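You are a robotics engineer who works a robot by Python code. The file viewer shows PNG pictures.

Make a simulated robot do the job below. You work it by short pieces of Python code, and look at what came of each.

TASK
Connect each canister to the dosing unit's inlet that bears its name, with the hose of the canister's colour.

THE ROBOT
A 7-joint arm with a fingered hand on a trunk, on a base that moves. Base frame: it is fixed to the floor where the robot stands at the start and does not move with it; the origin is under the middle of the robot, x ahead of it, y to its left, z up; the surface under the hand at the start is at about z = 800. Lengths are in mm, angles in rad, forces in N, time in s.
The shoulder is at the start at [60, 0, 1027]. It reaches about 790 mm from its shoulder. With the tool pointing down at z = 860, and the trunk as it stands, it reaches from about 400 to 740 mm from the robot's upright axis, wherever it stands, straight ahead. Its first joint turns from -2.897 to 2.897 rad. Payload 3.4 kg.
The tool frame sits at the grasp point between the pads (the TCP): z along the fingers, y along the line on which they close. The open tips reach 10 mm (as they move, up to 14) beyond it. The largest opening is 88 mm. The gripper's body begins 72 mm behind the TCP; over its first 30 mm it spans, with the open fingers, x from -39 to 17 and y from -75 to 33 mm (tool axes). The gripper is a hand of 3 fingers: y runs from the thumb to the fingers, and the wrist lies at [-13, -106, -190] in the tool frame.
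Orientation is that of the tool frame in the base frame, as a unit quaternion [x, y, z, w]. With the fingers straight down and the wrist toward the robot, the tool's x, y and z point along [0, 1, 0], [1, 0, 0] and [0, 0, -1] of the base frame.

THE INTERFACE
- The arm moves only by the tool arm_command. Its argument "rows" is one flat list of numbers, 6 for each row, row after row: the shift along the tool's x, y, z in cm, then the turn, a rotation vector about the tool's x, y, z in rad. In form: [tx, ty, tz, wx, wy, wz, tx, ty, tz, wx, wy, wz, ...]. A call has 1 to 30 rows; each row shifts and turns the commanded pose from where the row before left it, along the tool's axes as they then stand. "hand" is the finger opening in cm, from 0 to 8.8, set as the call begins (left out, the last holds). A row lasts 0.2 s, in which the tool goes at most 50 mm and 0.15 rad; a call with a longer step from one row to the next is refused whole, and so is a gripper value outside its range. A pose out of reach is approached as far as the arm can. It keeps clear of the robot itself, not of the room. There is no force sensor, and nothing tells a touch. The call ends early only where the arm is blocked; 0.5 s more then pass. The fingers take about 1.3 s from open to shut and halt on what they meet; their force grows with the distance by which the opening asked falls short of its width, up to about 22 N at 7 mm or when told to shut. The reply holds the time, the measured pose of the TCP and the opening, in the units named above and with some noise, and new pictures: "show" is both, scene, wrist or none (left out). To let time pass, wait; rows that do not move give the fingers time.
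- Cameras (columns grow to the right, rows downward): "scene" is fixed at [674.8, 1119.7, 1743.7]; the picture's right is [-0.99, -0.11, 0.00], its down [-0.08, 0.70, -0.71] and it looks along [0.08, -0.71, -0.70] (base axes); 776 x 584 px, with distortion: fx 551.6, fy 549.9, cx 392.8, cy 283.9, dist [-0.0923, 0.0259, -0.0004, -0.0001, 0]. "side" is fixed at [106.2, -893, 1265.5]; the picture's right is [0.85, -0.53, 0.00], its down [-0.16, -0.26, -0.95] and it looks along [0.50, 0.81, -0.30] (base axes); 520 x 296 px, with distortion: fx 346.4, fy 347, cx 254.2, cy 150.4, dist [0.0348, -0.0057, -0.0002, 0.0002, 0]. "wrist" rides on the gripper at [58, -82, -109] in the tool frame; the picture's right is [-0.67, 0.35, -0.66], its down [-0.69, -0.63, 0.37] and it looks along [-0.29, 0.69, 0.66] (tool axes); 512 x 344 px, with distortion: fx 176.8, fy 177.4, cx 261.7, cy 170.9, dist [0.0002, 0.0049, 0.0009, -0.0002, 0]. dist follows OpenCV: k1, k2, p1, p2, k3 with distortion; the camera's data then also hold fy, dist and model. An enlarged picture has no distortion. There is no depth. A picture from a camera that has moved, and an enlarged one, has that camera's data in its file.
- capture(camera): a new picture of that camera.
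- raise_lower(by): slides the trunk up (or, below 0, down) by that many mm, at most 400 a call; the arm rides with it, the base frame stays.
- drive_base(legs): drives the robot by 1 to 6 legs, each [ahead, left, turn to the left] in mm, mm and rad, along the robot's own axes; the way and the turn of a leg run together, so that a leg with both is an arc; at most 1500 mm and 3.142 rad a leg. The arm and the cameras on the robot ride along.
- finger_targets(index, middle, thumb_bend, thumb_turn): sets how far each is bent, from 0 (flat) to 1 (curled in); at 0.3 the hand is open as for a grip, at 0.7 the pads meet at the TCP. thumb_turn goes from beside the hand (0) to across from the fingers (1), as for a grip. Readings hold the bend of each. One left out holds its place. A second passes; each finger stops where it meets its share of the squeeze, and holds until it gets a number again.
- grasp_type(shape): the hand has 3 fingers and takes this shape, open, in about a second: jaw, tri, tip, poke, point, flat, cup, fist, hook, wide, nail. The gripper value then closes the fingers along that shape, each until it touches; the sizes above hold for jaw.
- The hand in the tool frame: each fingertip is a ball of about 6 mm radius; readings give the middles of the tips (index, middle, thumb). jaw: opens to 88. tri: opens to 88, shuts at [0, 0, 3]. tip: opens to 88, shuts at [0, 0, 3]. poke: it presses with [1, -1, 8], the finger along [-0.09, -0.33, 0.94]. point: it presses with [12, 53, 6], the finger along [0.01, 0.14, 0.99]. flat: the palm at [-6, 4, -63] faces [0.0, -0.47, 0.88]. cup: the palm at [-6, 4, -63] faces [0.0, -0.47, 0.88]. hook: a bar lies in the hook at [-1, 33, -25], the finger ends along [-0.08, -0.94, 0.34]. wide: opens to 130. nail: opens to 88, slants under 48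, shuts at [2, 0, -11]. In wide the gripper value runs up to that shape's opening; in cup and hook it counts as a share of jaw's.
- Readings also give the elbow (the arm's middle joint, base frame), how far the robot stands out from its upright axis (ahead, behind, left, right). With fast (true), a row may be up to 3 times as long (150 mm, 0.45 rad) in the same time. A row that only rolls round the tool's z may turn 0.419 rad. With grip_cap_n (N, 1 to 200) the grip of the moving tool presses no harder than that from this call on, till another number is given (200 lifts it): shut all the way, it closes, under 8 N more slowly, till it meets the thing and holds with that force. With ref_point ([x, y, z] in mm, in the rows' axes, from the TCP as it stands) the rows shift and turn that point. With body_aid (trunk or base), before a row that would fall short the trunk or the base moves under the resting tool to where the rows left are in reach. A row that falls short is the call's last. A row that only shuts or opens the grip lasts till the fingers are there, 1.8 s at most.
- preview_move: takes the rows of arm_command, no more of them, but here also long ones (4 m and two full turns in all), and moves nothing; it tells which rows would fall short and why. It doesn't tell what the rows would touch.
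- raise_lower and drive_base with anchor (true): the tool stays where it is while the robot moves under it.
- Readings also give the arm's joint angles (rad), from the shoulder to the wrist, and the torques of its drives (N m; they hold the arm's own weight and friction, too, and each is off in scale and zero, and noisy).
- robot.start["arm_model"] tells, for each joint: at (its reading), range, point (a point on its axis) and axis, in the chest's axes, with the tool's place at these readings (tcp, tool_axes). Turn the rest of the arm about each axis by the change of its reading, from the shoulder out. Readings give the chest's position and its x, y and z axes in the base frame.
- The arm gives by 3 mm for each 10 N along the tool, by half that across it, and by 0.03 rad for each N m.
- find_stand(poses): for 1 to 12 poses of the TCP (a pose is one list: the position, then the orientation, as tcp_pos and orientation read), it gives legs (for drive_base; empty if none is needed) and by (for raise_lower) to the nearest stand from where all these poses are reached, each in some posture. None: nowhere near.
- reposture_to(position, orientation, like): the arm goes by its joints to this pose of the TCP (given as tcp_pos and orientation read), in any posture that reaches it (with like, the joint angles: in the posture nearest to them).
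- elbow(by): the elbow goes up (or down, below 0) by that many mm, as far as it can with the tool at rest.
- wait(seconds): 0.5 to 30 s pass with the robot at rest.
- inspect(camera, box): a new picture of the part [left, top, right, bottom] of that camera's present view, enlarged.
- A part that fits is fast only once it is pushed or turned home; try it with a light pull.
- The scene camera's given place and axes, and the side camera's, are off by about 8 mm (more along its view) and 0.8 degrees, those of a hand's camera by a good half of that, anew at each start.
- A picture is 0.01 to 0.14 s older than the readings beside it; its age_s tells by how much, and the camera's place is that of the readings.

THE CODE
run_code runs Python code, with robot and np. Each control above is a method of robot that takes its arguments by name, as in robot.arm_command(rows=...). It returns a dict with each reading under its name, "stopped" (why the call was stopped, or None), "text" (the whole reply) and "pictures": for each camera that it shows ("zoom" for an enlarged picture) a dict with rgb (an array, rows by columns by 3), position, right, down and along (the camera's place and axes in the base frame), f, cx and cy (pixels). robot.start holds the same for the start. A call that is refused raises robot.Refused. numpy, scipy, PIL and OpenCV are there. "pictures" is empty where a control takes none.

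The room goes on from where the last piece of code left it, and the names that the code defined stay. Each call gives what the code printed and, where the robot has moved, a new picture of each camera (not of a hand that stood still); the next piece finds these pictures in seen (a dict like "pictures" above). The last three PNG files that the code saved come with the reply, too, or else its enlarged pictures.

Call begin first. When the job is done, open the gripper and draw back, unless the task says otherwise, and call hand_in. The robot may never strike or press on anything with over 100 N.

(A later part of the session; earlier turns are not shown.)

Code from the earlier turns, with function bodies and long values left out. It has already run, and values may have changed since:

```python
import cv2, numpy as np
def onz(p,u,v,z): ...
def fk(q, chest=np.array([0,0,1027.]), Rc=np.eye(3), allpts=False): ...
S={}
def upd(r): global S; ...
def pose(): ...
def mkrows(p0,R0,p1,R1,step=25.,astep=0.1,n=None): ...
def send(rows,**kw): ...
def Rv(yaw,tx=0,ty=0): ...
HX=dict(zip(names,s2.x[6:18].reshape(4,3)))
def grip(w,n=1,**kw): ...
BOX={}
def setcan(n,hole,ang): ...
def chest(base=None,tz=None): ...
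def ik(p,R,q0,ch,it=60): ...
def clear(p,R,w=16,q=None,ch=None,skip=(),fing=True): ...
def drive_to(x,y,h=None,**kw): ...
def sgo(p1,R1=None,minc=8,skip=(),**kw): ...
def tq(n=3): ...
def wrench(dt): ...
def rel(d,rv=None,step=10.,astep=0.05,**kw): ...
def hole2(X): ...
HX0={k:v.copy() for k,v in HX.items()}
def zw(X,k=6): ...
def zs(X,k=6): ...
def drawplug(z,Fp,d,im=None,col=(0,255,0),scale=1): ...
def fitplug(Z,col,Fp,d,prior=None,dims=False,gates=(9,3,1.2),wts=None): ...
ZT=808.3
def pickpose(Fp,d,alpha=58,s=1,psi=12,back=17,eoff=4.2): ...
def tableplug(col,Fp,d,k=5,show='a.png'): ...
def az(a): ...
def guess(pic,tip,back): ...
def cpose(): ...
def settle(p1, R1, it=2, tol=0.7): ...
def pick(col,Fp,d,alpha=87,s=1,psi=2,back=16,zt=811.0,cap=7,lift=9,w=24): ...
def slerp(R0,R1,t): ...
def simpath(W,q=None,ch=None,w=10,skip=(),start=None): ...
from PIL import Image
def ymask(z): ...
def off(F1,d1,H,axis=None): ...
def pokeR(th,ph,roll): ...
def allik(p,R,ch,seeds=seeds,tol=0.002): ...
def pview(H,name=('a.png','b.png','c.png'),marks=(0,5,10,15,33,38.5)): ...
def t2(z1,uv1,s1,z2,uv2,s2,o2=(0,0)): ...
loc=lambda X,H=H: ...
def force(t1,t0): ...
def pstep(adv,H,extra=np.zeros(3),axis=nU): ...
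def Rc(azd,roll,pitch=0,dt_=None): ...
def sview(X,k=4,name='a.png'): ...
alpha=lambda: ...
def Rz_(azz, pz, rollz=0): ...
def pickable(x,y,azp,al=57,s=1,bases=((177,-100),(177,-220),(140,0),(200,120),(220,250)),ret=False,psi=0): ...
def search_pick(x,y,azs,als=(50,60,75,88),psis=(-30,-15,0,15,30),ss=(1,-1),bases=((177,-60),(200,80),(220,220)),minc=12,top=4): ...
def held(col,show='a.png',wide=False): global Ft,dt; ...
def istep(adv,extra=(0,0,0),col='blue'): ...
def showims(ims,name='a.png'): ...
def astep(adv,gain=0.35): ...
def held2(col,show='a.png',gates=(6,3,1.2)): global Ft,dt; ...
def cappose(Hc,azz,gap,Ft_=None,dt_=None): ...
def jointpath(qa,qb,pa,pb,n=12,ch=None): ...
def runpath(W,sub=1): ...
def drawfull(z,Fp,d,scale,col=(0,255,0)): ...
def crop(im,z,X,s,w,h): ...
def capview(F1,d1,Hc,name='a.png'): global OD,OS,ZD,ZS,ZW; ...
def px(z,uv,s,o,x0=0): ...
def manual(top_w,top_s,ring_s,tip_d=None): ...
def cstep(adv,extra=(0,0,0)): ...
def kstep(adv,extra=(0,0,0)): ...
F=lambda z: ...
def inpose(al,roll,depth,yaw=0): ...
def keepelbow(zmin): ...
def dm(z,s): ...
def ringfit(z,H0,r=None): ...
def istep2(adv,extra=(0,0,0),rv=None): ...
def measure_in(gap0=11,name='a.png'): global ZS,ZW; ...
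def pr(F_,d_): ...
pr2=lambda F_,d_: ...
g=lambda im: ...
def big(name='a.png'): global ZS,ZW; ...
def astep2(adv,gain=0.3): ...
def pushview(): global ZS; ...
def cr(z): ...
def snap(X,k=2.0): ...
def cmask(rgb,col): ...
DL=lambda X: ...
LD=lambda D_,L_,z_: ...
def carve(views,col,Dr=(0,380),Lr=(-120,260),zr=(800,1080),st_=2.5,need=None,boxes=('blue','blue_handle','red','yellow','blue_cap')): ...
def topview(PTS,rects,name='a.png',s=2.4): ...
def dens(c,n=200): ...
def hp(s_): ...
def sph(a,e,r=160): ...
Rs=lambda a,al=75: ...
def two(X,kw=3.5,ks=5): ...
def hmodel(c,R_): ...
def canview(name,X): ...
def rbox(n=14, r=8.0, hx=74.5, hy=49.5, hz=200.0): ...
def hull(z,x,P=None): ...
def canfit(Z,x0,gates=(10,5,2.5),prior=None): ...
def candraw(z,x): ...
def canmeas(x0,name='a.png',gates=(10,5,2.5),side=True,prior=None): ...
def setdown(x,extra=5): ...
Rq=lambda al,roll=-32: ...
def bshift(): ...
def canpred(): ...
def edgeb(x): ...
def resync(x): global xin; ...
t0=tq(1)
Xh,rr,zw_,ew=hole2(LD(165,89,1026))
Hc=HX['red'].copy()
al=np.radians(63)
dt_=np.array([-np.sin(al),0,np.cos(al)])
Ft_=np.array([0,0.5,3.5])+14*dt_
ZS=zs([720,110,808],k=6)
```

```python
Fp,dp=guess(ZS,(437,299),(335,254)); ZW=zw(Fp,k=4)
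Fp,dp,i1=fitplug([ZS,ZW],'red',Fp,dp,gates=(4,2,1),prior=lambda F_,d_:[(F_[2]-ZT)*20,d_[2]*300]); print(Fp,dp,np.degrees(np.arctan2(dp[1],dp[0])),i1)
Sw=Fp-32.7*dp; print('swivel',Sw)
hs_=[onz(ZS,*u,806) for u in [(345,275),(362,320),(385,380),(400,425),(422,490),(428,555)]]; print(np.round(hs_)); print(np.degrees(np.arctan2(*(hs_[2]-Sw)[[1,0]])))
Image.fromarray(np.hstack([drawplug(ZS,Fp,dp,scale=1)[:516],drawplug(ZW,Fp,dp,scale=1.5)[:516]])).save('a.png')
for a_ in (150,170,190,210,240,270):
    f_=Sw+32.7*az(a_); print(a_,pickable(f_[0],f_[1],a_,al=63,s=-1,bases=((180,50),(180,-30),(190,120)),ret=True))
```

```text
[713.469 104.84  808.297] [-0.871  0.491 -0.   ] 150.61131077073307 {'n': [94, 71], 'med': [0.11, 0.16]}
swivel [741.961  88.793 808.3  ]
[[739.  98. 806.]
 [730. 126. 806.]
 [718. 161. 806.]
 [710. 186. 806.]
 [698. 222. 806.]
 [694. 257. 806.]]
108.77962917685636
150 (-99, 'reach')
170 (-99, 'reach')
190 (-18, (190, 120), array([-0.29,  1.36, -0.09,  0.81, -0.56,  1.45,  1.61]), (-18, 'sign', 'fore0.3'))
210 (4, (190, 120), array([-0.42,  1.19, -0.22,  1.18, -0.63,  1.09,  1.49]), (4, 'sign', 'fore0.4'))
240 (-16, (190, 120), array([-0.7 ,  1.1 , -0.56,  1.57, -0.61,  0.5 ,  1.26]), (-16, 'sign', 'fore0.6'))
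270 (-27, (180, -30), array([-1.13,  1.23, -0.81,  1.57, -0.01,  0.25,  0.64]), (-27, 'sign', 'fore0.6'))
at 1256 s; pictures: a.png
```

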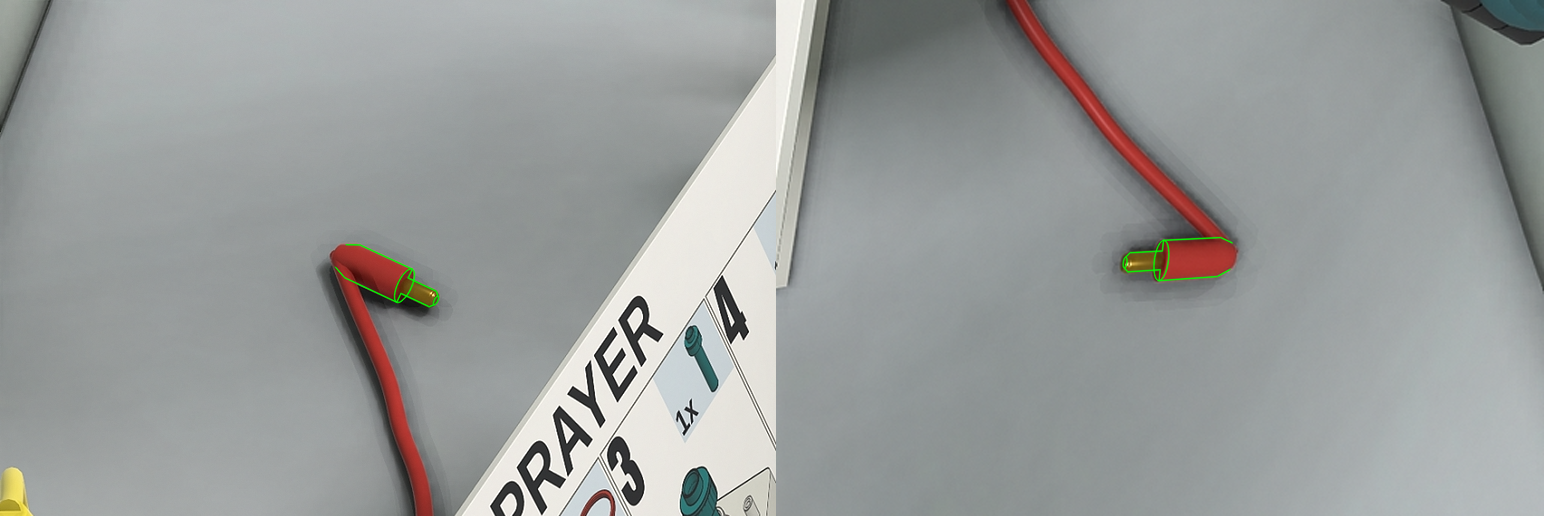

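```python
for a_ in (300,315,330,345,360):
    f_=Sw+32.7*az(a_); print(a_,pickable(f_[0],f_[1],a_,al=63,s=-1,bases=((180,50),),ret=True))
a0=150.6
def pinpose(a_,z=811.0,r=42.): 
    X=Sw+r*az(a_); X[2]=z; return X,Rv(a_-270)
W_=[(np.array([700,100,1150.]),Rv(-45)),(pinpose(a0)[0]+[0,0,250],pinpose(a0)[1]),(pinpose(a0)[0]+[0,0,30],pinpose(a0)[1])]+[pinpose(a_) for a_ in np.linspace(a0,335,7)]
simpath(W_,w=16,skip=('table',))
```

```text
300 (40, (180, 50), array([-0.33,  0.88, -0.15,  1.84,  0.1 , -0.34, -0.6 ]), (40, 'sign', 'fore0.6'))
315 (38, (180, 50), array([ 0.15,  0.9 ,  0.29,  1.83, -0.12, -0.31, -0.96]), (38, 'pump', 'h9'))
330 (47, (180, 50), array([ 0.53,  1.07,  0.67,  1.76, -0.13, -0.12, -1.49]), (47, 'pump', 'h9'))
345 (55, (180, 50), array([ 0.63,  1.18,  0.78,  1.66,  0.14,  0.14, -2.08]), (55, 'rods', 'fore0.6'))
360 (69, (180, 50), array([ 0.52,  1.16,  0.64,  1.51,  0.44,  0.44, -2.49]), (69, 'rods', 'fore0.5'))
[ 700.  100. 1150.] [-0.35  0.19  0.05  1.56 -0.64  1.15  1.29] elbow [ 319.   71. 1361.] (145, 'sign', 'f2') 0.0
[ 705.  109. 1061.] [-0.43  0.85 -0.07  0.85 -0.41  1.9   2.32] elbow [ 447.  118. 1257.] (83, 'wall', 'h7') 0.0
[705. 109. 841.] [-0.42  1.19 -0.05  0.98 -0.38  1.48  2.52] elbow [ 481.  129. 1177.] (22, 'sign', 'fore0.3') 0.001
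[705. 109. 811.] [-0.42  1.28 -0.05  0.92 -0.38  1.45  2.53] elbow [ 486.  130. 1155.] (-1, 'sign', 'fore0.3') 0.0
[700.  88. 811.] [-0.47  1.03 -0.09  1.41 -0.64  1.02  2.31] elbow [ 465.  134. 1215.] (2, 'sign', 'fore0.3') 0.001
[706.  66. 811.] [-0.49  0.9  -0.18  1.72 -0.99  0.59  2.16] elbow [ 449.  130. 1248.] (-4, 'sign', 'fore0.6') 0.001
[723.  51. 811.] [-0.54  0.88 -0.39  1.85 -1.9   0.13  2.62] elbow [ 444.  133. 1253.] (0, 'sign', 'fore0.6') 0.001
[745.  47. 811.] [ 0.16  0.88  0.23  1.78 -2.82  0.14  2.59] elbow [ 457.    1. 1253.] (35, 'sign', 'fore0.6') 0.0
[766.  54. 811.] [ 0.44  1.07  0.52  1.52 -2.84 -0.22  1.91] elbow [ 458.  -60. 1211.] (67, 'pump', 'fore0.9') 0.001
[780.  71. 811.] [ 0.32  1.25  0.46  1.09 -2.84 -0.75  1.52] elbow [ 481.  -40. 1166.] (78, 'rods', 'fore0.3') 0.001
at 1256 s; pictures: none, as the robot has not moved
```

```python
def pk2(a_,base,al=63):
    f_=Sw+32.7*az(a_); pp,Rp=pickpose(f_,az(a_),alpha=al,s=-1,psi=0,back=15,eoff=2.5); ch=chest((base[0],base[1],-0.088),1113.); out=[]
    a7=(-92-a_+180)%360-180
    for q3 in (-0.5,0,0.5,0.9):
        q,e=ik(pp,Rp,[q3*1.0-0.4,1.1,q3,1.4,-0.5,0.7,np.clip(np.radians(a7)+.5,-2.8,2.8)],ch,it=40)
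        if e<0.002: out.append((clear(pp,Rp,w=22,q=q,ch=ch,skip=('table',))[0],np.round(q,2)))
    return max(out,key=lambda o:o[0][0]) if out else None
for base in [(175,-10),(170,-70),(165,-130)]:
    for a_ in (200,220,240,260,285,305): print(base,a_,pk2(a_,base))
```

```text
(175, -10) 200 None
(175, -10) 220 ((10, 'sign', 'fore0.4'), array([-0.39,  1.34,  0.28,  0.88, -1.06,  1.39,  1.58]))
(175, -10) 240 ((6, 'sign', 'fore0.5'), array([-0.4 ,  1.16,  0.19,  1.24, -1.17,  1.07,  1.53]))
(175, -10) 260 ((0, 'sign', 'fore0.6'), array([-0.5 ,  1.03,  0.  ,  1.49, -1.31,  0.72,  1.51]))
(175, -10) 285 ((-8, 'sign', 'fore0.6'), array([-1.02,  1.15, -0.75,  1.7 , -0.4 , -0.06,  0.72]))
(175, -10) 305 ((38, 'sign', 'fore0.6'), array([-0.75,  0.99, -0.5 ,  1.77, -0.31, -0.31,  0.09]))
(170, -70) 200 None
(170, -70) 220 None
(170, -70) 240 ((13, 'sign', 'fore0.5'), array([-0.51,  1.29,  0.22,  0.98, -1.11,  1.2 ,  1.46]))
(170, -70) 260 ((10, 'sign', 'fore0.6'), array([-0.56,  1.12,  0.07,  1.3 , -1.21,  0.85,  1.42]))
(170, -70) 285 ((17, 'sign', 'fore0.6'), array([-0.94,  1.09, -0.52,  1.55, -1.14,  0.19,  1.38]))
(170, -70) 305 ((38, 'pump', 'fore0.9'), array([-0.91,  1.07, -0.57,  1.65, -0.3 , -0.2 ,  0.25]))
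(165, -130) 200 None
(165, -130) 220 None
(165, -130) 240 ((26, 'sign', 'fore0.6'), array([-0.65,  1.58,  0.26,  0.41, -1.06,  1.4 ,  1.27]))
(165, -130) 260 ((23, 'sign', 'fore0.6'), array([-0.64,  1.26,  0.12,  1.02, -1.13,  0.99,  1.32]))
(165, -130) 285 ((35, 'sign', 'fore0.8'), array([-0.9 ,  1.13, -0.36,  1.35, -0.97,  0.39,  1.17]))
(165, -130) 305 ((35, 'pump', 'fore0.9'), array([-1.  ,  1.14, -0.57,  1.49, -0.28, -0.05,  0.33]))
at 1256 s; pictures: none, as the robot has not moved
```

```python
Rw=Rv(55)
def swp(a_,r=43.,z=811.5): X=Sw+r*az(a_); X[2]=z; return X
W_=[(np.array([700,110,1120.]),Rw),(swp(129,62,900),Rw),(swp(129,62),Rw),(swp(140,45),Rw)]+[(swp(a_),Rw) for a_ in (170,210,250,297)]
simpath(W_,w=0,skip=('table',))
```

```text
[ 700.  110. 1120.] [-0.1   0.27 -0.11  1.56  0.68  1.07 -1.31] elbow [ 342.   46. 1354.] (140, 'sign', 'f2') 0.001
[703. 137. 900.] [-0.03  0.64  0.05  1.79  1.03  0.58 -1.83] elbow [ 422.   40. 1301.] (63, 'sign', 'h7') 0.0
[703. 137. 812.] [ 0.06  0.89  0.16  1.72  1.19  0.45 -2.1 ] elbow [ 463.   21. 1248.] (40, 'pump', 'h9') 0.0
[707. 118. 812.] [ 0.08  0.9   0.13  1.69  1.16  0.5  -2.1 ] elbow [ 463.   15. 1246.] (40, 'pump', 'h9') 0.0
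[700.  96. 812.] [ 0.13  0.89  0.13  1.72  1.16  0.52 -2.14] elbow [ 459.    4. 1249.] (35, 'pump', 'h7') 0.0
[705.  67. 812.] [ 0.16  0.91  0.09  1.67  1.12  0.58 -2.13] elbow [ 460.   -5. 1245.] (35, 'pump', 'h7') 0.0
[727.  48. 812.] [ 0.15  0.97  0.03  1.53  1.06  0.66 -2.05] elbow [ 468.   -6. 1230.] (44, 'pump', 'h7') 0.0
[761.  50. 812.] [ 0.09  1.07 -0.01  1.33  1.    0.72 -1.92] elbow [ 480.    3. 1207.] (69, 'pump', 'h7') 0.0
at 1256 s; pictures: none, as the robot has not moved
```

```python
grip(0,n=2,grip_cap_n=5); print(S['fingertips'])
sgo(*W_[0],minc=30,step=20,skip=('table',)); sgo(*W_[1],minc=30,step=20,skip=('table',))
sgo(swp(130,62,835),Rw,minc=25,step=12,skip=('table',)); settle(swp(130,62,830),Rw)
Fp,dp=tableplug('red',Fp,dp,show=None); Sw=Fp-32.7*dp
pc,_=cpose(); rel(swp(130,61,812)-pc,step=4); print(cpose()[0]-swp(130,61,812))
def pv(): return np.hstack([zs(Sw,k=6)['rgb'][120:466,130:640],zw(Sw-[10,0,0],k=2.5)['rgb']])
ims=[pv()]
def sweep(seq):
    p,R=pose(); rows=[]
    for X0,X1 in zip(seq[:-1],seq[1:]): rows+=mkrows(X0,R,X1,R,step=4)
    send(rows)
sweep([swp(130,61),swp(134,48),swp(142,44)]+[swp(a_) for a_ in np.arange(150,211,10)]); ims.append(pv())
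Image.fromarray(np.vstack(ims)).save('a.png')
```

```text
[[1.1, 5.5, 4.0], [-6.6, -3.6, -43.7], [0.0, -2.4, 2.0]]
path clearance (140, 'sign', 'f2', np.float64(0.42)) ik 0.0 [-0.11  0.27 -0.11  1.56  0.68  1.07 -1.31]
path clearance (63, 'sign', 'h7', np.float64(0.83)) ik 0.0 [-0.02  0.64  0.06  1.79  1.03  0.58 -1.83]
path clearance (43, 'pump', 'h9', np.float64(1.0)) ik 0.0003 [ 0.05  0.82  0.15  1.75  1.15  0.47 -2.04]
plug [712.771 106.007 808.301] [-0.872  0.49  -0.   ] {'n': [203], 'med': [0.1]}
[-1.01  -1.306  0.662]
at 1273 s; pictures: scene, wrist, side, a.png
```

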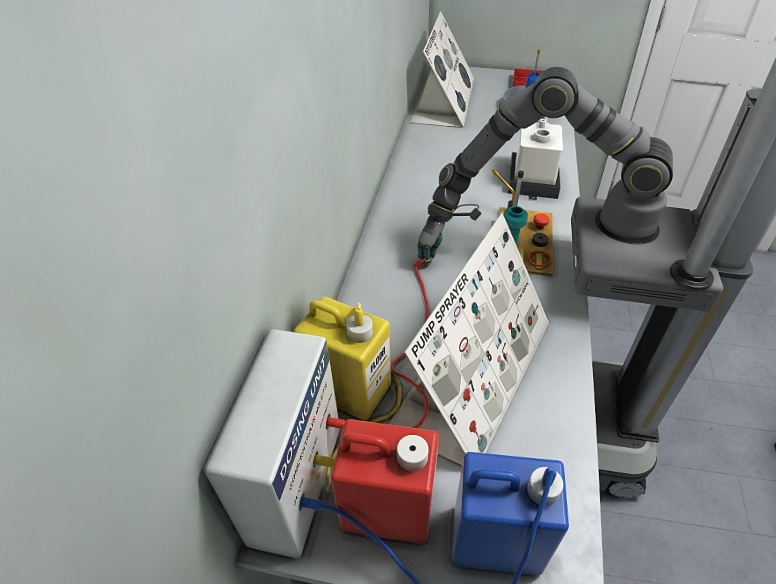

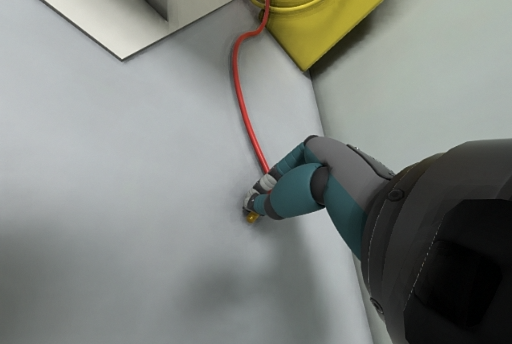

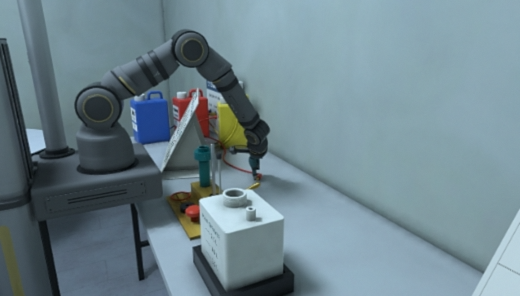

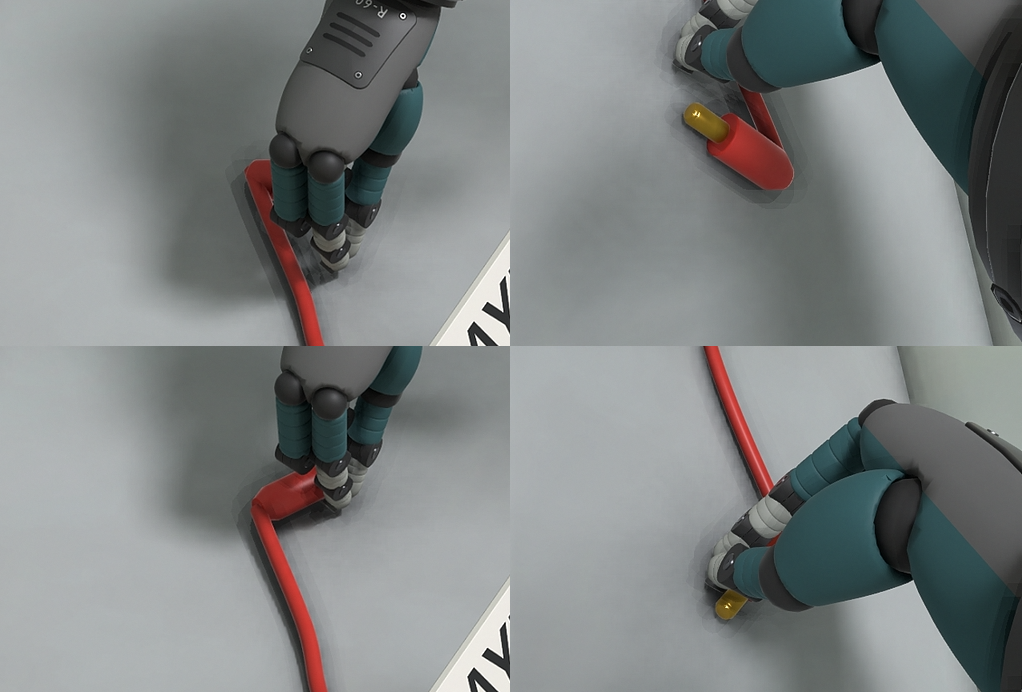

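```python
sweep([swp(210)]+[swp(a_,44) for a_ in np.arange(220,295,8)]); ims=[pv()]
rel([-3,-1,40],step=8); ims.append(pv())
Image.fromarray(np.vstack(ims)).save('a.png')
```

```text
at 1279 s; pictures: scene, wrist, side, a.png
```

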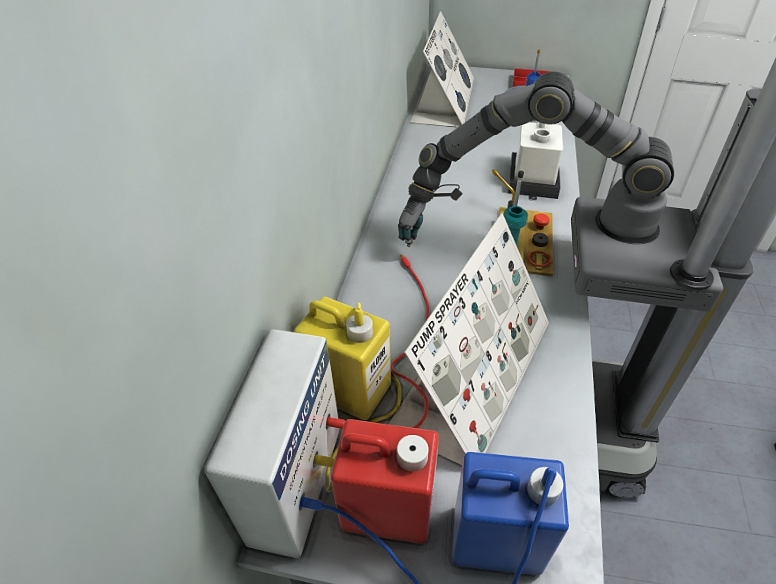

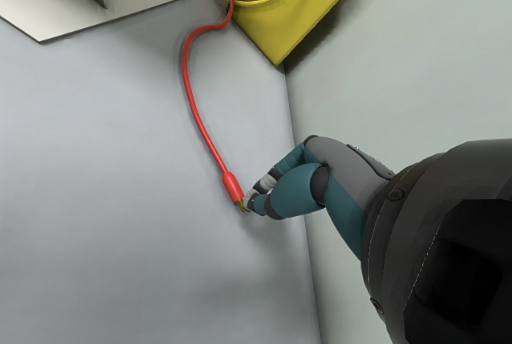

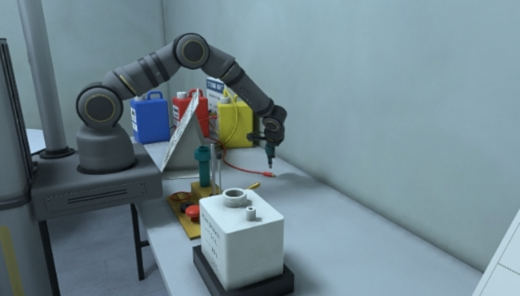

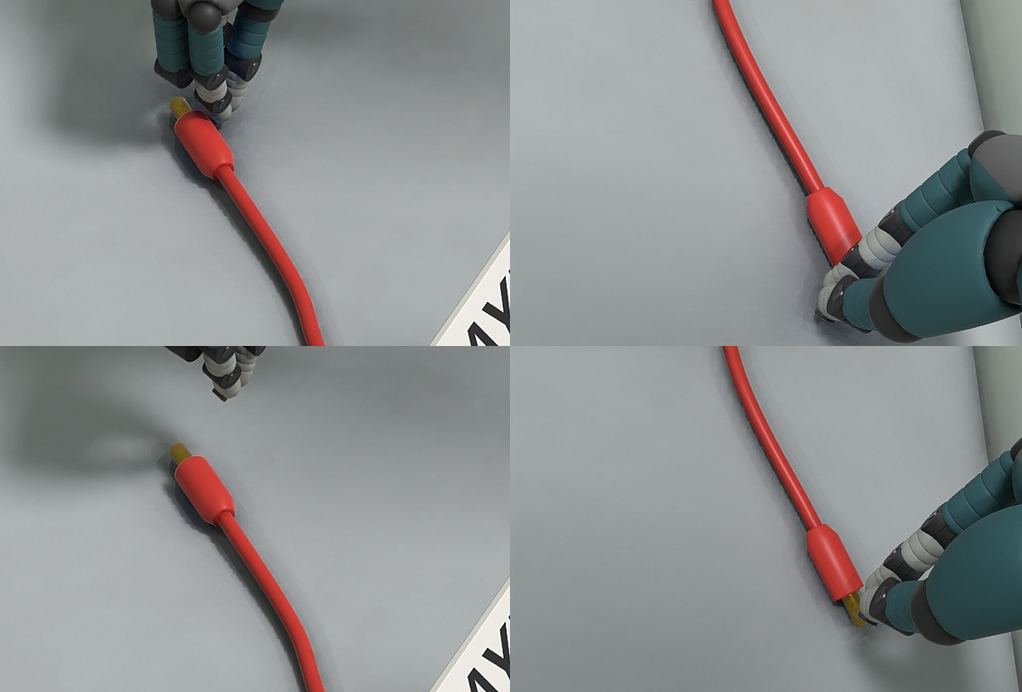

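```python
ZS=zs(Sw,k=6); Fp,dp=guess(ZS,(130+175,120+97),(130+226,120+174)); ZW=zw(Fp-8*dp,k=4)
Fp,dp,i1=fitplug([ZW],'red',Fp,dp,gates=(6,3,1),prior=lambda F_,d_:[(F_[2]-ZT)*20,d_[2]*300]); print(Fp,dp,np.degrees(np.arctan2(dp[1],dp[0])),i1)
Image.fromarray(np.hstack([drawplug(ZS,Fp,dp,scale=1)[:516],drawplug(ZW,Fp,dp,scale=1.5)[:516]])).save('a.png')
pp,Rp=pickpose(Fp,dp,alpha=63,s=-1,psi=0,back=15,eoff=0); pp[2]=811.2
print(S['joint angles'])
for q3 in (-0.6,-0.3,0,0.3,0.6):
  for q5,q6,q7 in ((0,-0.3,-0.6),(1.5,0.2,-2)):
    q,e=ik(pp,Rp,[q3*1.0-0.1,0.95,q3,1.8,q5,q6,q7],chest(),it=60); print(np.round(q,2),round(e,3),clear(pp,Rp,w=22,q=q,skip=('table',))[:2],np.round(fk(q,*chest(),allpts=True)[2][3]))
```

```text
[773.131  61.293 808.301] [ 0.5   -0.866 -0.   ] -59.9897494124085 {'n': [149], 'med': [0.07]}
[0.094, 0.939, -0.023, 1.414, 0.965, 0.752, -1.873]
[-0.4   0.92 -0.25  1.77 -0.06 -0.3  -0.38] 0.0 [(35, 'sign', 'fore0.6'), (51, 'signback', 'h7')] [ 460.  110. 1243.]
[-0.87  1.16 -0.81  1.77  2.49  0.46 -2.47] 0.0 [(-5, 'sign', 'fore0.5'), (48, 'signback', 'fore0.6')] [ 436.  205. 1194.]
[-0.35  0.91 -0.19  1.77  0.02 -0.3  -0.51] 0.0 [(39, 'sign', 'fore0.6'), (51, 'signback', 'h7')] [ 462.  100. 1245.]
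[-0.8   1.1  -0.72  1.77  2.55  0.42 -2.61] 0.0 [(4, 'sign', 'fore0.5'), (51, 'signback', 'h7')] [ 441.  190. 1207.]
[-0.29  0.9  -0.11  1.77  0.12 -0.3  -0.65] 0.0 [(43, 'sign', 'fore0.6'), (51, 'signback', 'h7')] [ 464.   88. 1247.]
[-0.74  1.06 -0.64  1.77  2.61  0.38 -2.75] 0.0 [(9, 'sign', 'fore0.6'), (51, 'signback', 'h7')] [ 446.  176. 1216.]
[-0.22  0.9  -0.04  1.77  0.22 -0.31 -0.8 ] 0.0 [(47, 'sign', 'fore0.6'), (51, 'signback', 'h7')] [ 465.   76. 1247.]
[-0.69  1.02 -0.58  1.77  2.67  0.36 -2.86] 0.0 [(14, 'sign', 'fore0.6'), (51, 'signback', 'h7')] [ 449.  166. 1223.]
[-0.15  0.9   0.04  1.77  0.31 -0.32 -0.95] 0.0 [(51, 'signback', 'h7'), (52, 'sign', 'fore0.6')] [ 466.   63. 1247.]
[-0.68  1.02 -0.57  1.77  2.68  0.36 -2.88] 0.0 [(14, 'sign', 'fore0.6'), (51, 'signback', 'h7')] [ 449.  164. 1224.]
at 1279 s; pictures: a.png
```

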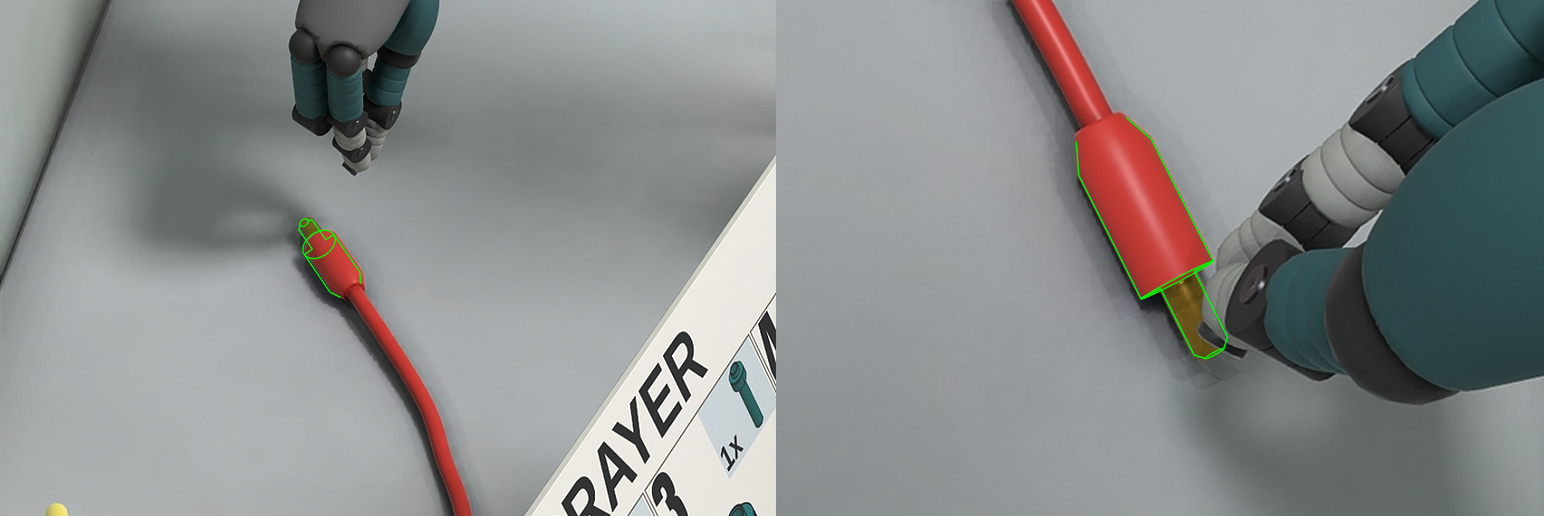

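```python
ph_=pp+[0,0,45]
qh,e=ik(ph_,Rp,[-0.13,0.85,0.06,1.8,0.35,-0.3,-0.98],chest()); print(np.round(qh,2),e)
qa=np.array(S['joint angles']); qm=qa.copy(); qm[2]=qh[2]; qm[4]=qh[4]; qm[5]=0.45; qm[6]=qh[6]; pm_=np.array([745,45,900.])
WA=jointpath(qa,qm,pose()[0],pm_,n=8); WB=jointpath(WA[-1][2],qh,pm_,ph_,n=10)
for w in WA+WB: print(np.round(w[0]),np.round(w[2],2),clear(w[0],w[1],w=21,q=w[2])[0])
```

```text
[-0.17  0.76  0.02  1.83  0.38 -0.24 -1.01] 6.607855513416247e-05
[755.  47. 859.] [ 0.08  0.91 -0.02  1.43  0.89  0.71 -1.76] (49, 'table', 'f1')
[754.  46. 864.] [ 0.06  0.88 -0.01  1.45  0.82  0.68 -1.66] (54, 'table', 'f0')
[752.  46. 870.] [ 0.05  0.85 -0.01  1.47  0.75  0.64 -1.55] (59, 'table', 'f0')
[751.  46. 876.] [ 0.04  0.81 -0.    1.5   0.67  0.6  -1.44] (65, 'table', 'f0')
[749.  46. 882.] [ 0.02  0.78  0.    1.53  0.6   0.56 -1.33] (70, 'table', 'f0')
[748.  45. 888.] [ 0.01  0.75  0.01  1.55  0.53  0.53 -1.22] (76, 'table', 'f0')
[746.  45. 894.] [ 0.    0.72  0.02  1.59  0.46  0.49 -1.11] (81, 'table', 'f0')
[745.  45. 900.] [-0.01  0.69  0.02  1.62  0.38  0.45 -1.01] (87, 'table', 'f0')
[747.  48. 896.] [-0.02  0.69  0.02  1.65  0.38  0.38 -1.01] (83, 'table', 'f0')
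[749.  51. 891.] [-0.04  0.68  0.02  1.68  0.38  0.31 -1.01] (79, 'table', 'f0')
[751.  54. 887.] [-0.05  0.69  0.02  1.7   0.38  0.24 -1.01] (74, 'table', 'f0')
[753.  57. 882.] [-0.07  0.69  0.02  1.73  0.38  0.17 -1.01] (70, 'table', 'f0')
[755.  60. 878.] [-0.09  0.69  0.02  1.75  0.38  0.11 -1.01] (66, 'table', 'f0')
[757.  63. 874.] [-0.1   0.7   0.02  1.77  0.38  0.04 -1.01] (62, 'table', 'f0')
[759.  65. 869.] [-0.12  0.71  0.02  1.79  0.38 -0.03 -1.01] (58, 'table', 'f0')
[762.  68. 865.] [-0.13  0.73  0.02  1.8   0.38 -0.1  -1.01] (53, 'table', 'f0')
[764.  71. 861.] [-0.15  0.74  0.02  1.82  0.38 -0.17 -1.01] (49, 'table', 'f0')
[766.  74. 856.] [-0.17  0.76  0.02  1.83  0.38 -0.24 -1.01] (45, 'table', 'f0')
at 1279 s; pictures: none, as the robot has not moved
```

```python
grip(22,n=2,grip_cap_n=10)
runpath(WA); print(S['joint angles'],S['elbow'])
qa=np.array(S['joint angles']); qb=qh.copy(); qb[2]=qa[2]; 
WB=jointpath(qa,qh,pose()[0],ph_,n=10); r=runpath(WB); print(r['stopped'],S['joint angles'],S['elbow'])
sgo(pp+[0,0,24],Rp,minc=20,skip=('table',),step=8); settle(pp+[0,0,22],Rp); print(S['joint angles'])
Fp,dp=tableplug('red',Fp,dp,k=4)
```

```text
[-0.267, 0.716, -0.312, 1.613, 0.771, 0.532, -1.265] [434.7, 69.3, 1283.7]
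None [0.002, 0.782, 0.223, 1.817, 0.654, -0.293, -1.384] [447.9, 36.3, 1278.3]
path clearance (59, 'sign', 'fore0.8', np.float64(0.08)) ik 0.0001 [ 0.04  0.85  0.26  1.8   0.59 -0.34 -1.36]
[0.073, 0.864, 0.297, 1.791, 0.595, -0.342, -1.395]
plug [770.428  61.113 808.298] [ 0.502 -0.865 -0.   ] {'n': [124], 'med': [0.09]}
at 1288 s; pictures: scene, wrist, side, a.png
```

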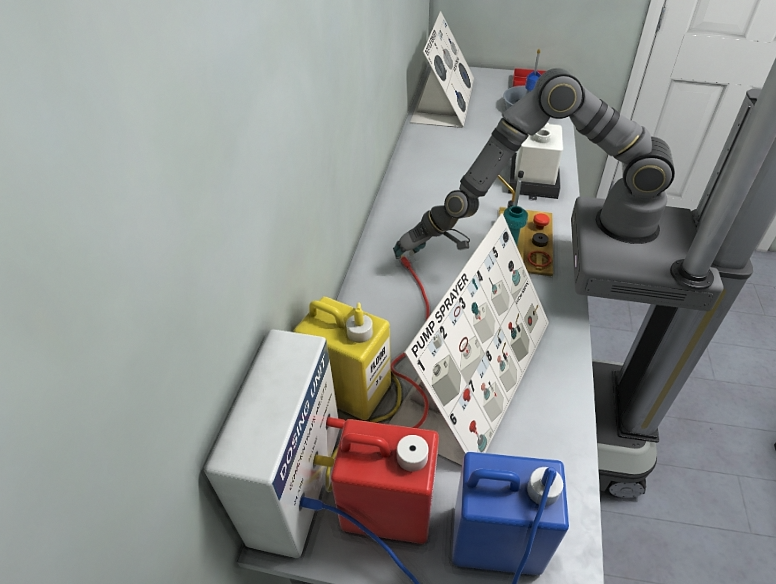

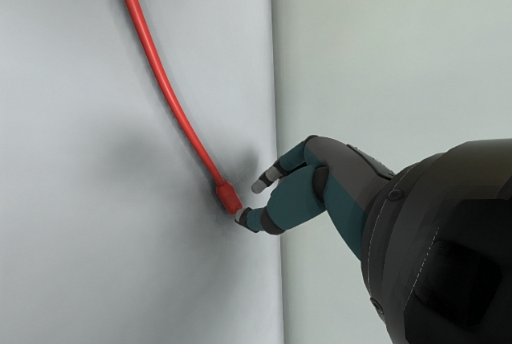

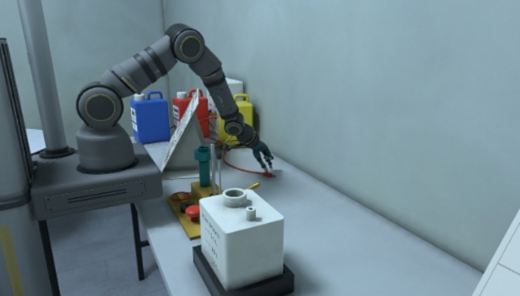

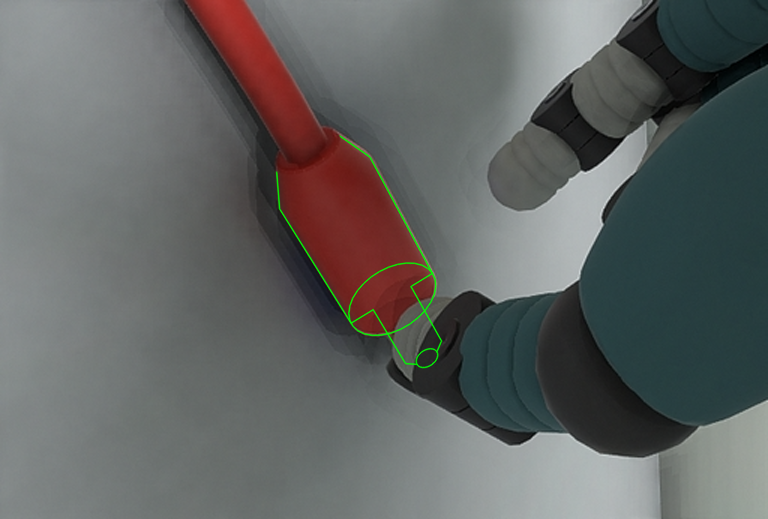

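```python
Fs_=[tableplug('red',Fp,dp,k=4,show=None)[0] for i in range(3)]; Fp=np.mean(Fs_+[Fp],0)
Ft,dt=pick('red',Fp,dp,alpha=63,s=-1,psi=0,back=15,zt=811.2,cap=7,w=22)
grip(0,n=3,grip_cap_n=9); print(S['width'],S['fingertips'])
F1,d1,p,R=held2('red')
```

```text
plug [770.433  61.103 808.298] [ 0.502 -0.865 -0.   ] {'n': [125], 'med': [0.1]}
plug [770.414  61.129 808.298] [ 0.502 -0.865 -0.   ] {'n': [124], 'med': [0.11]}
plug [770.41   61.095 808.298] [ 0.501 -0.865 -0.   ] {'n': [124], 'med': [0.11]}
at [ 0.857 -0.834 -0.147]
closed [ 0.85  -0.848 -0.236] 10.9 [[0.1, 10.2, 3.3], [-6.8, -1.8, -50.3], [-0.6, -12.7, 3.0]]
expected [-11.073  -0.34    8.718] [-0.888 -0.003  0.459]
lifted 10.9 [[0.1, 10.2, 3.3], [-6.8, -1.8, -50.3], [-0.6, -12.7, 3.0]]
10.5 [[0.4, 9.8, 3.1], [-6.8, -1.8, -50.3], [-0.6, -12.7, 3.0]]
t 1295.1 alpha 62.8 face 12.5 z0 3.3 [-11.191  -1.242   9.066] [-0.89   0.003  0.457] w 10.5 [0.4, 9.8, 3.1] [-0.6, -12.7, 3.0] {'n': [101, 42], 'med': [0.07, 0.15]}
at 1295 s; pictures: scene, wrist, side, a.png
```

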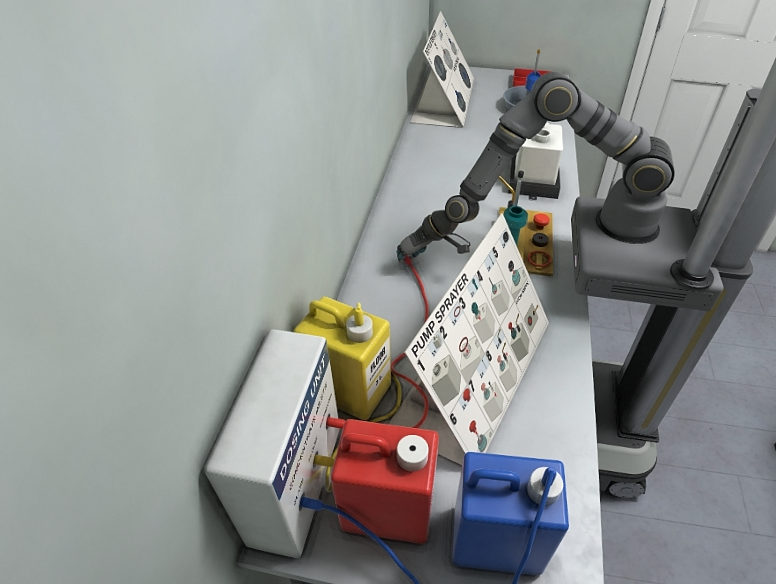

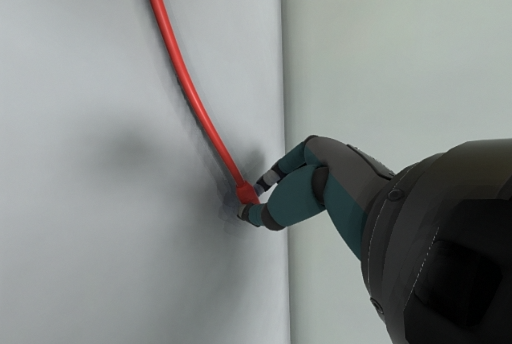

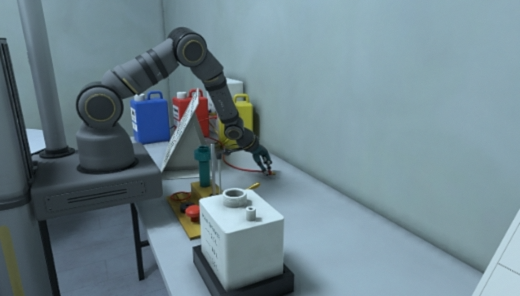

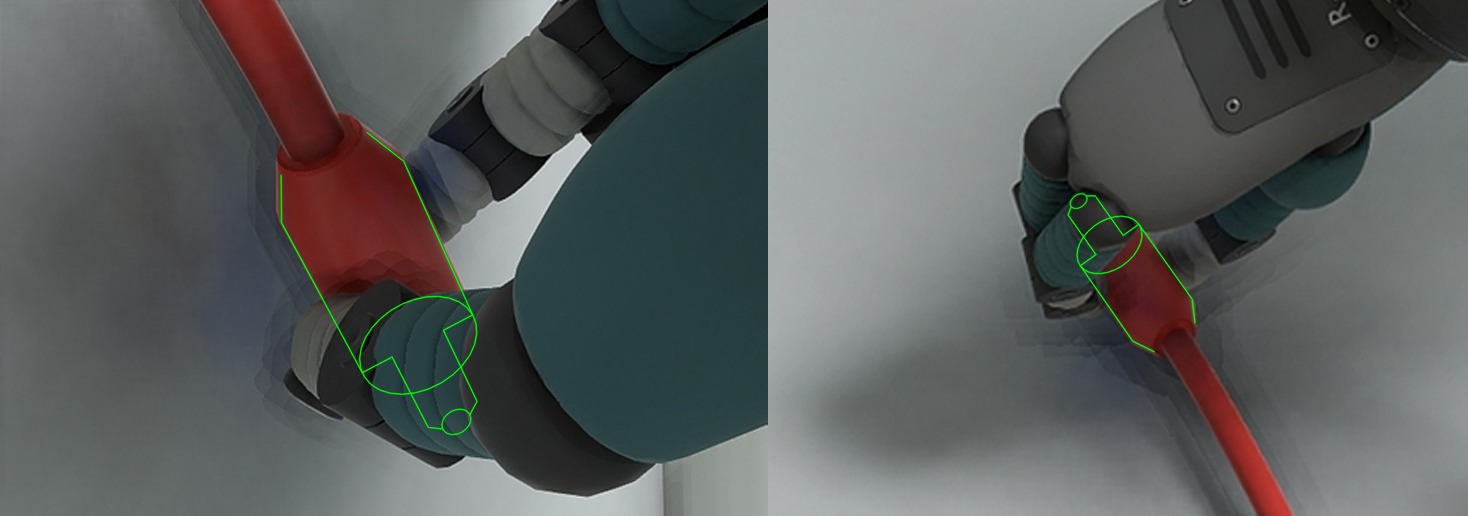

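```python
qa=np.array(S['joint angles']); p0_=pose()[0]; print(qa)
q1=qa.copy(); q1[2]=0.2; q1[4:]=[0.6,-0.4,-1.25]; q2=qa.copy(); q2[2]=0.1; q2[4:]=[0.7,-0.4,-0.6]; q3=qa.copy(); q3[2]=0.05; q3[4:]=[1.0,-0.45,0.0]
P1,P2,P3=np.array([790,110,940.]),np.array([785,190,1110.]),np.array([765,280,1210.])
WA=jointpath(qa,q1,p0_,P1,n=8); WB=jointpath(WA[-1][2],np.r_[WA[-1][2][:2],q2[2],WA[-1][2][3],q2[4:]],P1,P2,n=10); WC=jointpath(WB[-1][2],np.r_[WB[-1][2][:2],q3[2],WB[-1][2][3],q3[4:]],P2,P3,n=10)
for w in (WA+WB+WC)[1::2]: print(np.round(w[0]),np.round(w[2],2),'z',np.round(w[1][:,2],2),'pin',np.round(w[1]@dt,2),clear(w[0],w[1],w=11,q=w[2],skip=('table',))[0])
```

```text
[ 0.08   0.906  0.3    1.782  0.555 -0.372 -1.374]
[771.  80. 849.] [ 0.03  0.82  0.28  1.82  0.57 -0.38 -1.34] z [ 0.27 -0.4  -0.87] pin [ 0.51 -0.86  0.03] (55, 'sign', 'fore0.8')
[777.  90. 879.] [-0.01  0.75  0.25  1.85  0.58 -0.39 -1.31] z [ 0.32 -0.4  -0.86] pin [ 0.51 -0.86  0.06] (48, 'sign', 'fore0.9')
[784. 100. 910.] [-0.06  0.67  0.22  1.87  0.59 -0.39 -1.28] z [ 0.36 -0.4  -0.84] pin [ 0.5  -0.86  0.08] (43, 'sign', 'fore0.9')
[790. 110. 940.] [-0.1   0.61  0.2   1.88  0.6  -0.4  -1.25] z [ 0.41 -0.39 -0.82] pin [ 0.5  -0.86  0.1 ] (42, 'sign', 'h5')
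[789. 126. 974.] [-0.15  0.52  0.18  1.91  0.62 -0.4  -1.12] z [ 0.43 -0.32 -0.84] pin [ 0.45 -0.89  0.03] (34, 'sign', 'h9')
[ 788.  142. 1008.] [-0.19  0.44  0.16  1.93  0.64 -0.4  -0.99] z [ 0.47 -0.24 -0.85] pin [ 0.4  -0.91 -0.06] (24, 'sign', 'h9')
[ 787.  158. 1042.] [-0.23  0.37  0.14  1.95  0.66 -0.4  -0.86] z [ 0.5  -0.16 -0.85] pin [ 0.36 -0.92 -0.15] (35, 'sign', 'h9')
[ 786.  174. 1076.] [-0.28  0.3   0.12  1.95  0.68 -0.4  -0.73] z [ 0.54 -0.06 -0.84] pin [ 0.34 -0.9  -0.26] (54, 'sign', 'h7')
[ 785.  190. 1110.] [-0.32  0.24  0.1   1.95  0.7  -0.4  -0.6 ] z [ 0.58  0.04 -0.81] pin [ 0.33 -0.87 -0.37] (79, 'sign', 'h7')
[ 781.  208. 1130.] [-0.36  0.21  0.09  1.95  0.76 -0.41 -0.48] z [ 0.59  0.15 -0.79] pin [ 0.3  -0.81 -0.51] (99, 'sign', 'h7')
[ 777.  226. 1150.] [-0.41  0.19  0.08  1.94  0.82 -0.42 -0.36] z [ 0.61  0.26 -0.75] pin [ 0.28 -0.72 -0.63] (118, 'sign', 'h5')
[ 773.  244. 1170.] [-0.45  0.17  0.07  1.93  0.88 -0.43 -0.24] z [ 0.63  0.37 -0.69] pin [ 0.26 -0.61 -0.75] (125, 'wall', 'f4')
[ 769.  262. 1190.] [-0.5   0.15  0.06  1.91  0.94 -0.44 -0.12] z [ 0.64  0.46 -0.61] pin [ 0.25 -0.48 -0.84] (131, 'wall', 'f4')
[ 765.  280. 1210.] [-0.54  0.14  0.05  1.88  1.   -0.45  0.  ] z [ 0.65  0.55 -0.52] pin [ 0.24 -0.33 -0.91] (137, 'wall', 'f4')
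at 1295 s; pictures: none, as the robot has not moved
```

```python
P1,P2,P3=np.array([797,88,940.]),np.array([795,135,1110.]),np.array([768,270,1215.])
def jgo(P,qw,q3v,n=10,minc=20):
    qa=np.array(S['joint angles']); qb=qa.copy(); qb[2]=q3v; qb[4:]=qw
    W=jointpath(qa,qb,pose()[0],np.array(P,float),n=n); cs=[clear(w[0],w[1],w=11,q=w[2],skip=('table',))[0] for w in W]; print('min',min(cs))
    if min(cs)[0]<minc: raise RuntimeError('tight')
    # start from the commanded pose: remove the model's offset at the start
    R0m=fk(qa,*chest())[1]; dR=pose()[1]@R0m.T; W=[(w[0],slerp(dR,np.eye(3),(i+1)/n)@w[1]) for i,w in enumerate(W)]
    p0,R0=pose(); rows=[]
    for w in W: rows+=mkrows(p0,R0,w[0],w[1],step=12,astep=0.07); p0,R0=w
    r=send(rows); print(r['stopped'],S['tcp_pos'],S['joint angles'],S['width']); 
ims=[]
jgo(P1,[0.6,-0.4,-1.25],0.2,n=8); ims.append(zs([760,400,950],k=1.8)['rgb'])
jgo(P2,[0.7,-0.42,-0.65],0.1); ims.append(zs([760,400,950],k=1.8)['rgb'])
Image.fromarray(np.hstack(ims)).save('b.png')
F1,d1,p,R=held2('red')
```

```text
min (54, 'sign', 'fore0.9')
None [797.8, 88.9, 940.7] [0.014, 0.635, 0.293, 1.854, 0.641, -0.419, -1.335] 10.6
min (42, 'sign', 'h9')
None [793.5, 135.1, 1109.5] [0.136, 0.271, 0.503, 1.958, 0.773, -0.475, -0.808] 10.6
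t 1303.9 alpha 73.4 face 12.6 z0 3.3 [-12.125  -0.689   6.878] [-0.958 -0.003  0.286] w 10.6 [-0.1, 10.7, 3.4] [-0.7, -12.3, 1.3] {'n': [100, 68], 'med': [0.1, 0.28]}
at 1305 s; pictures: scene, wrist, side, b.png, a.png
```

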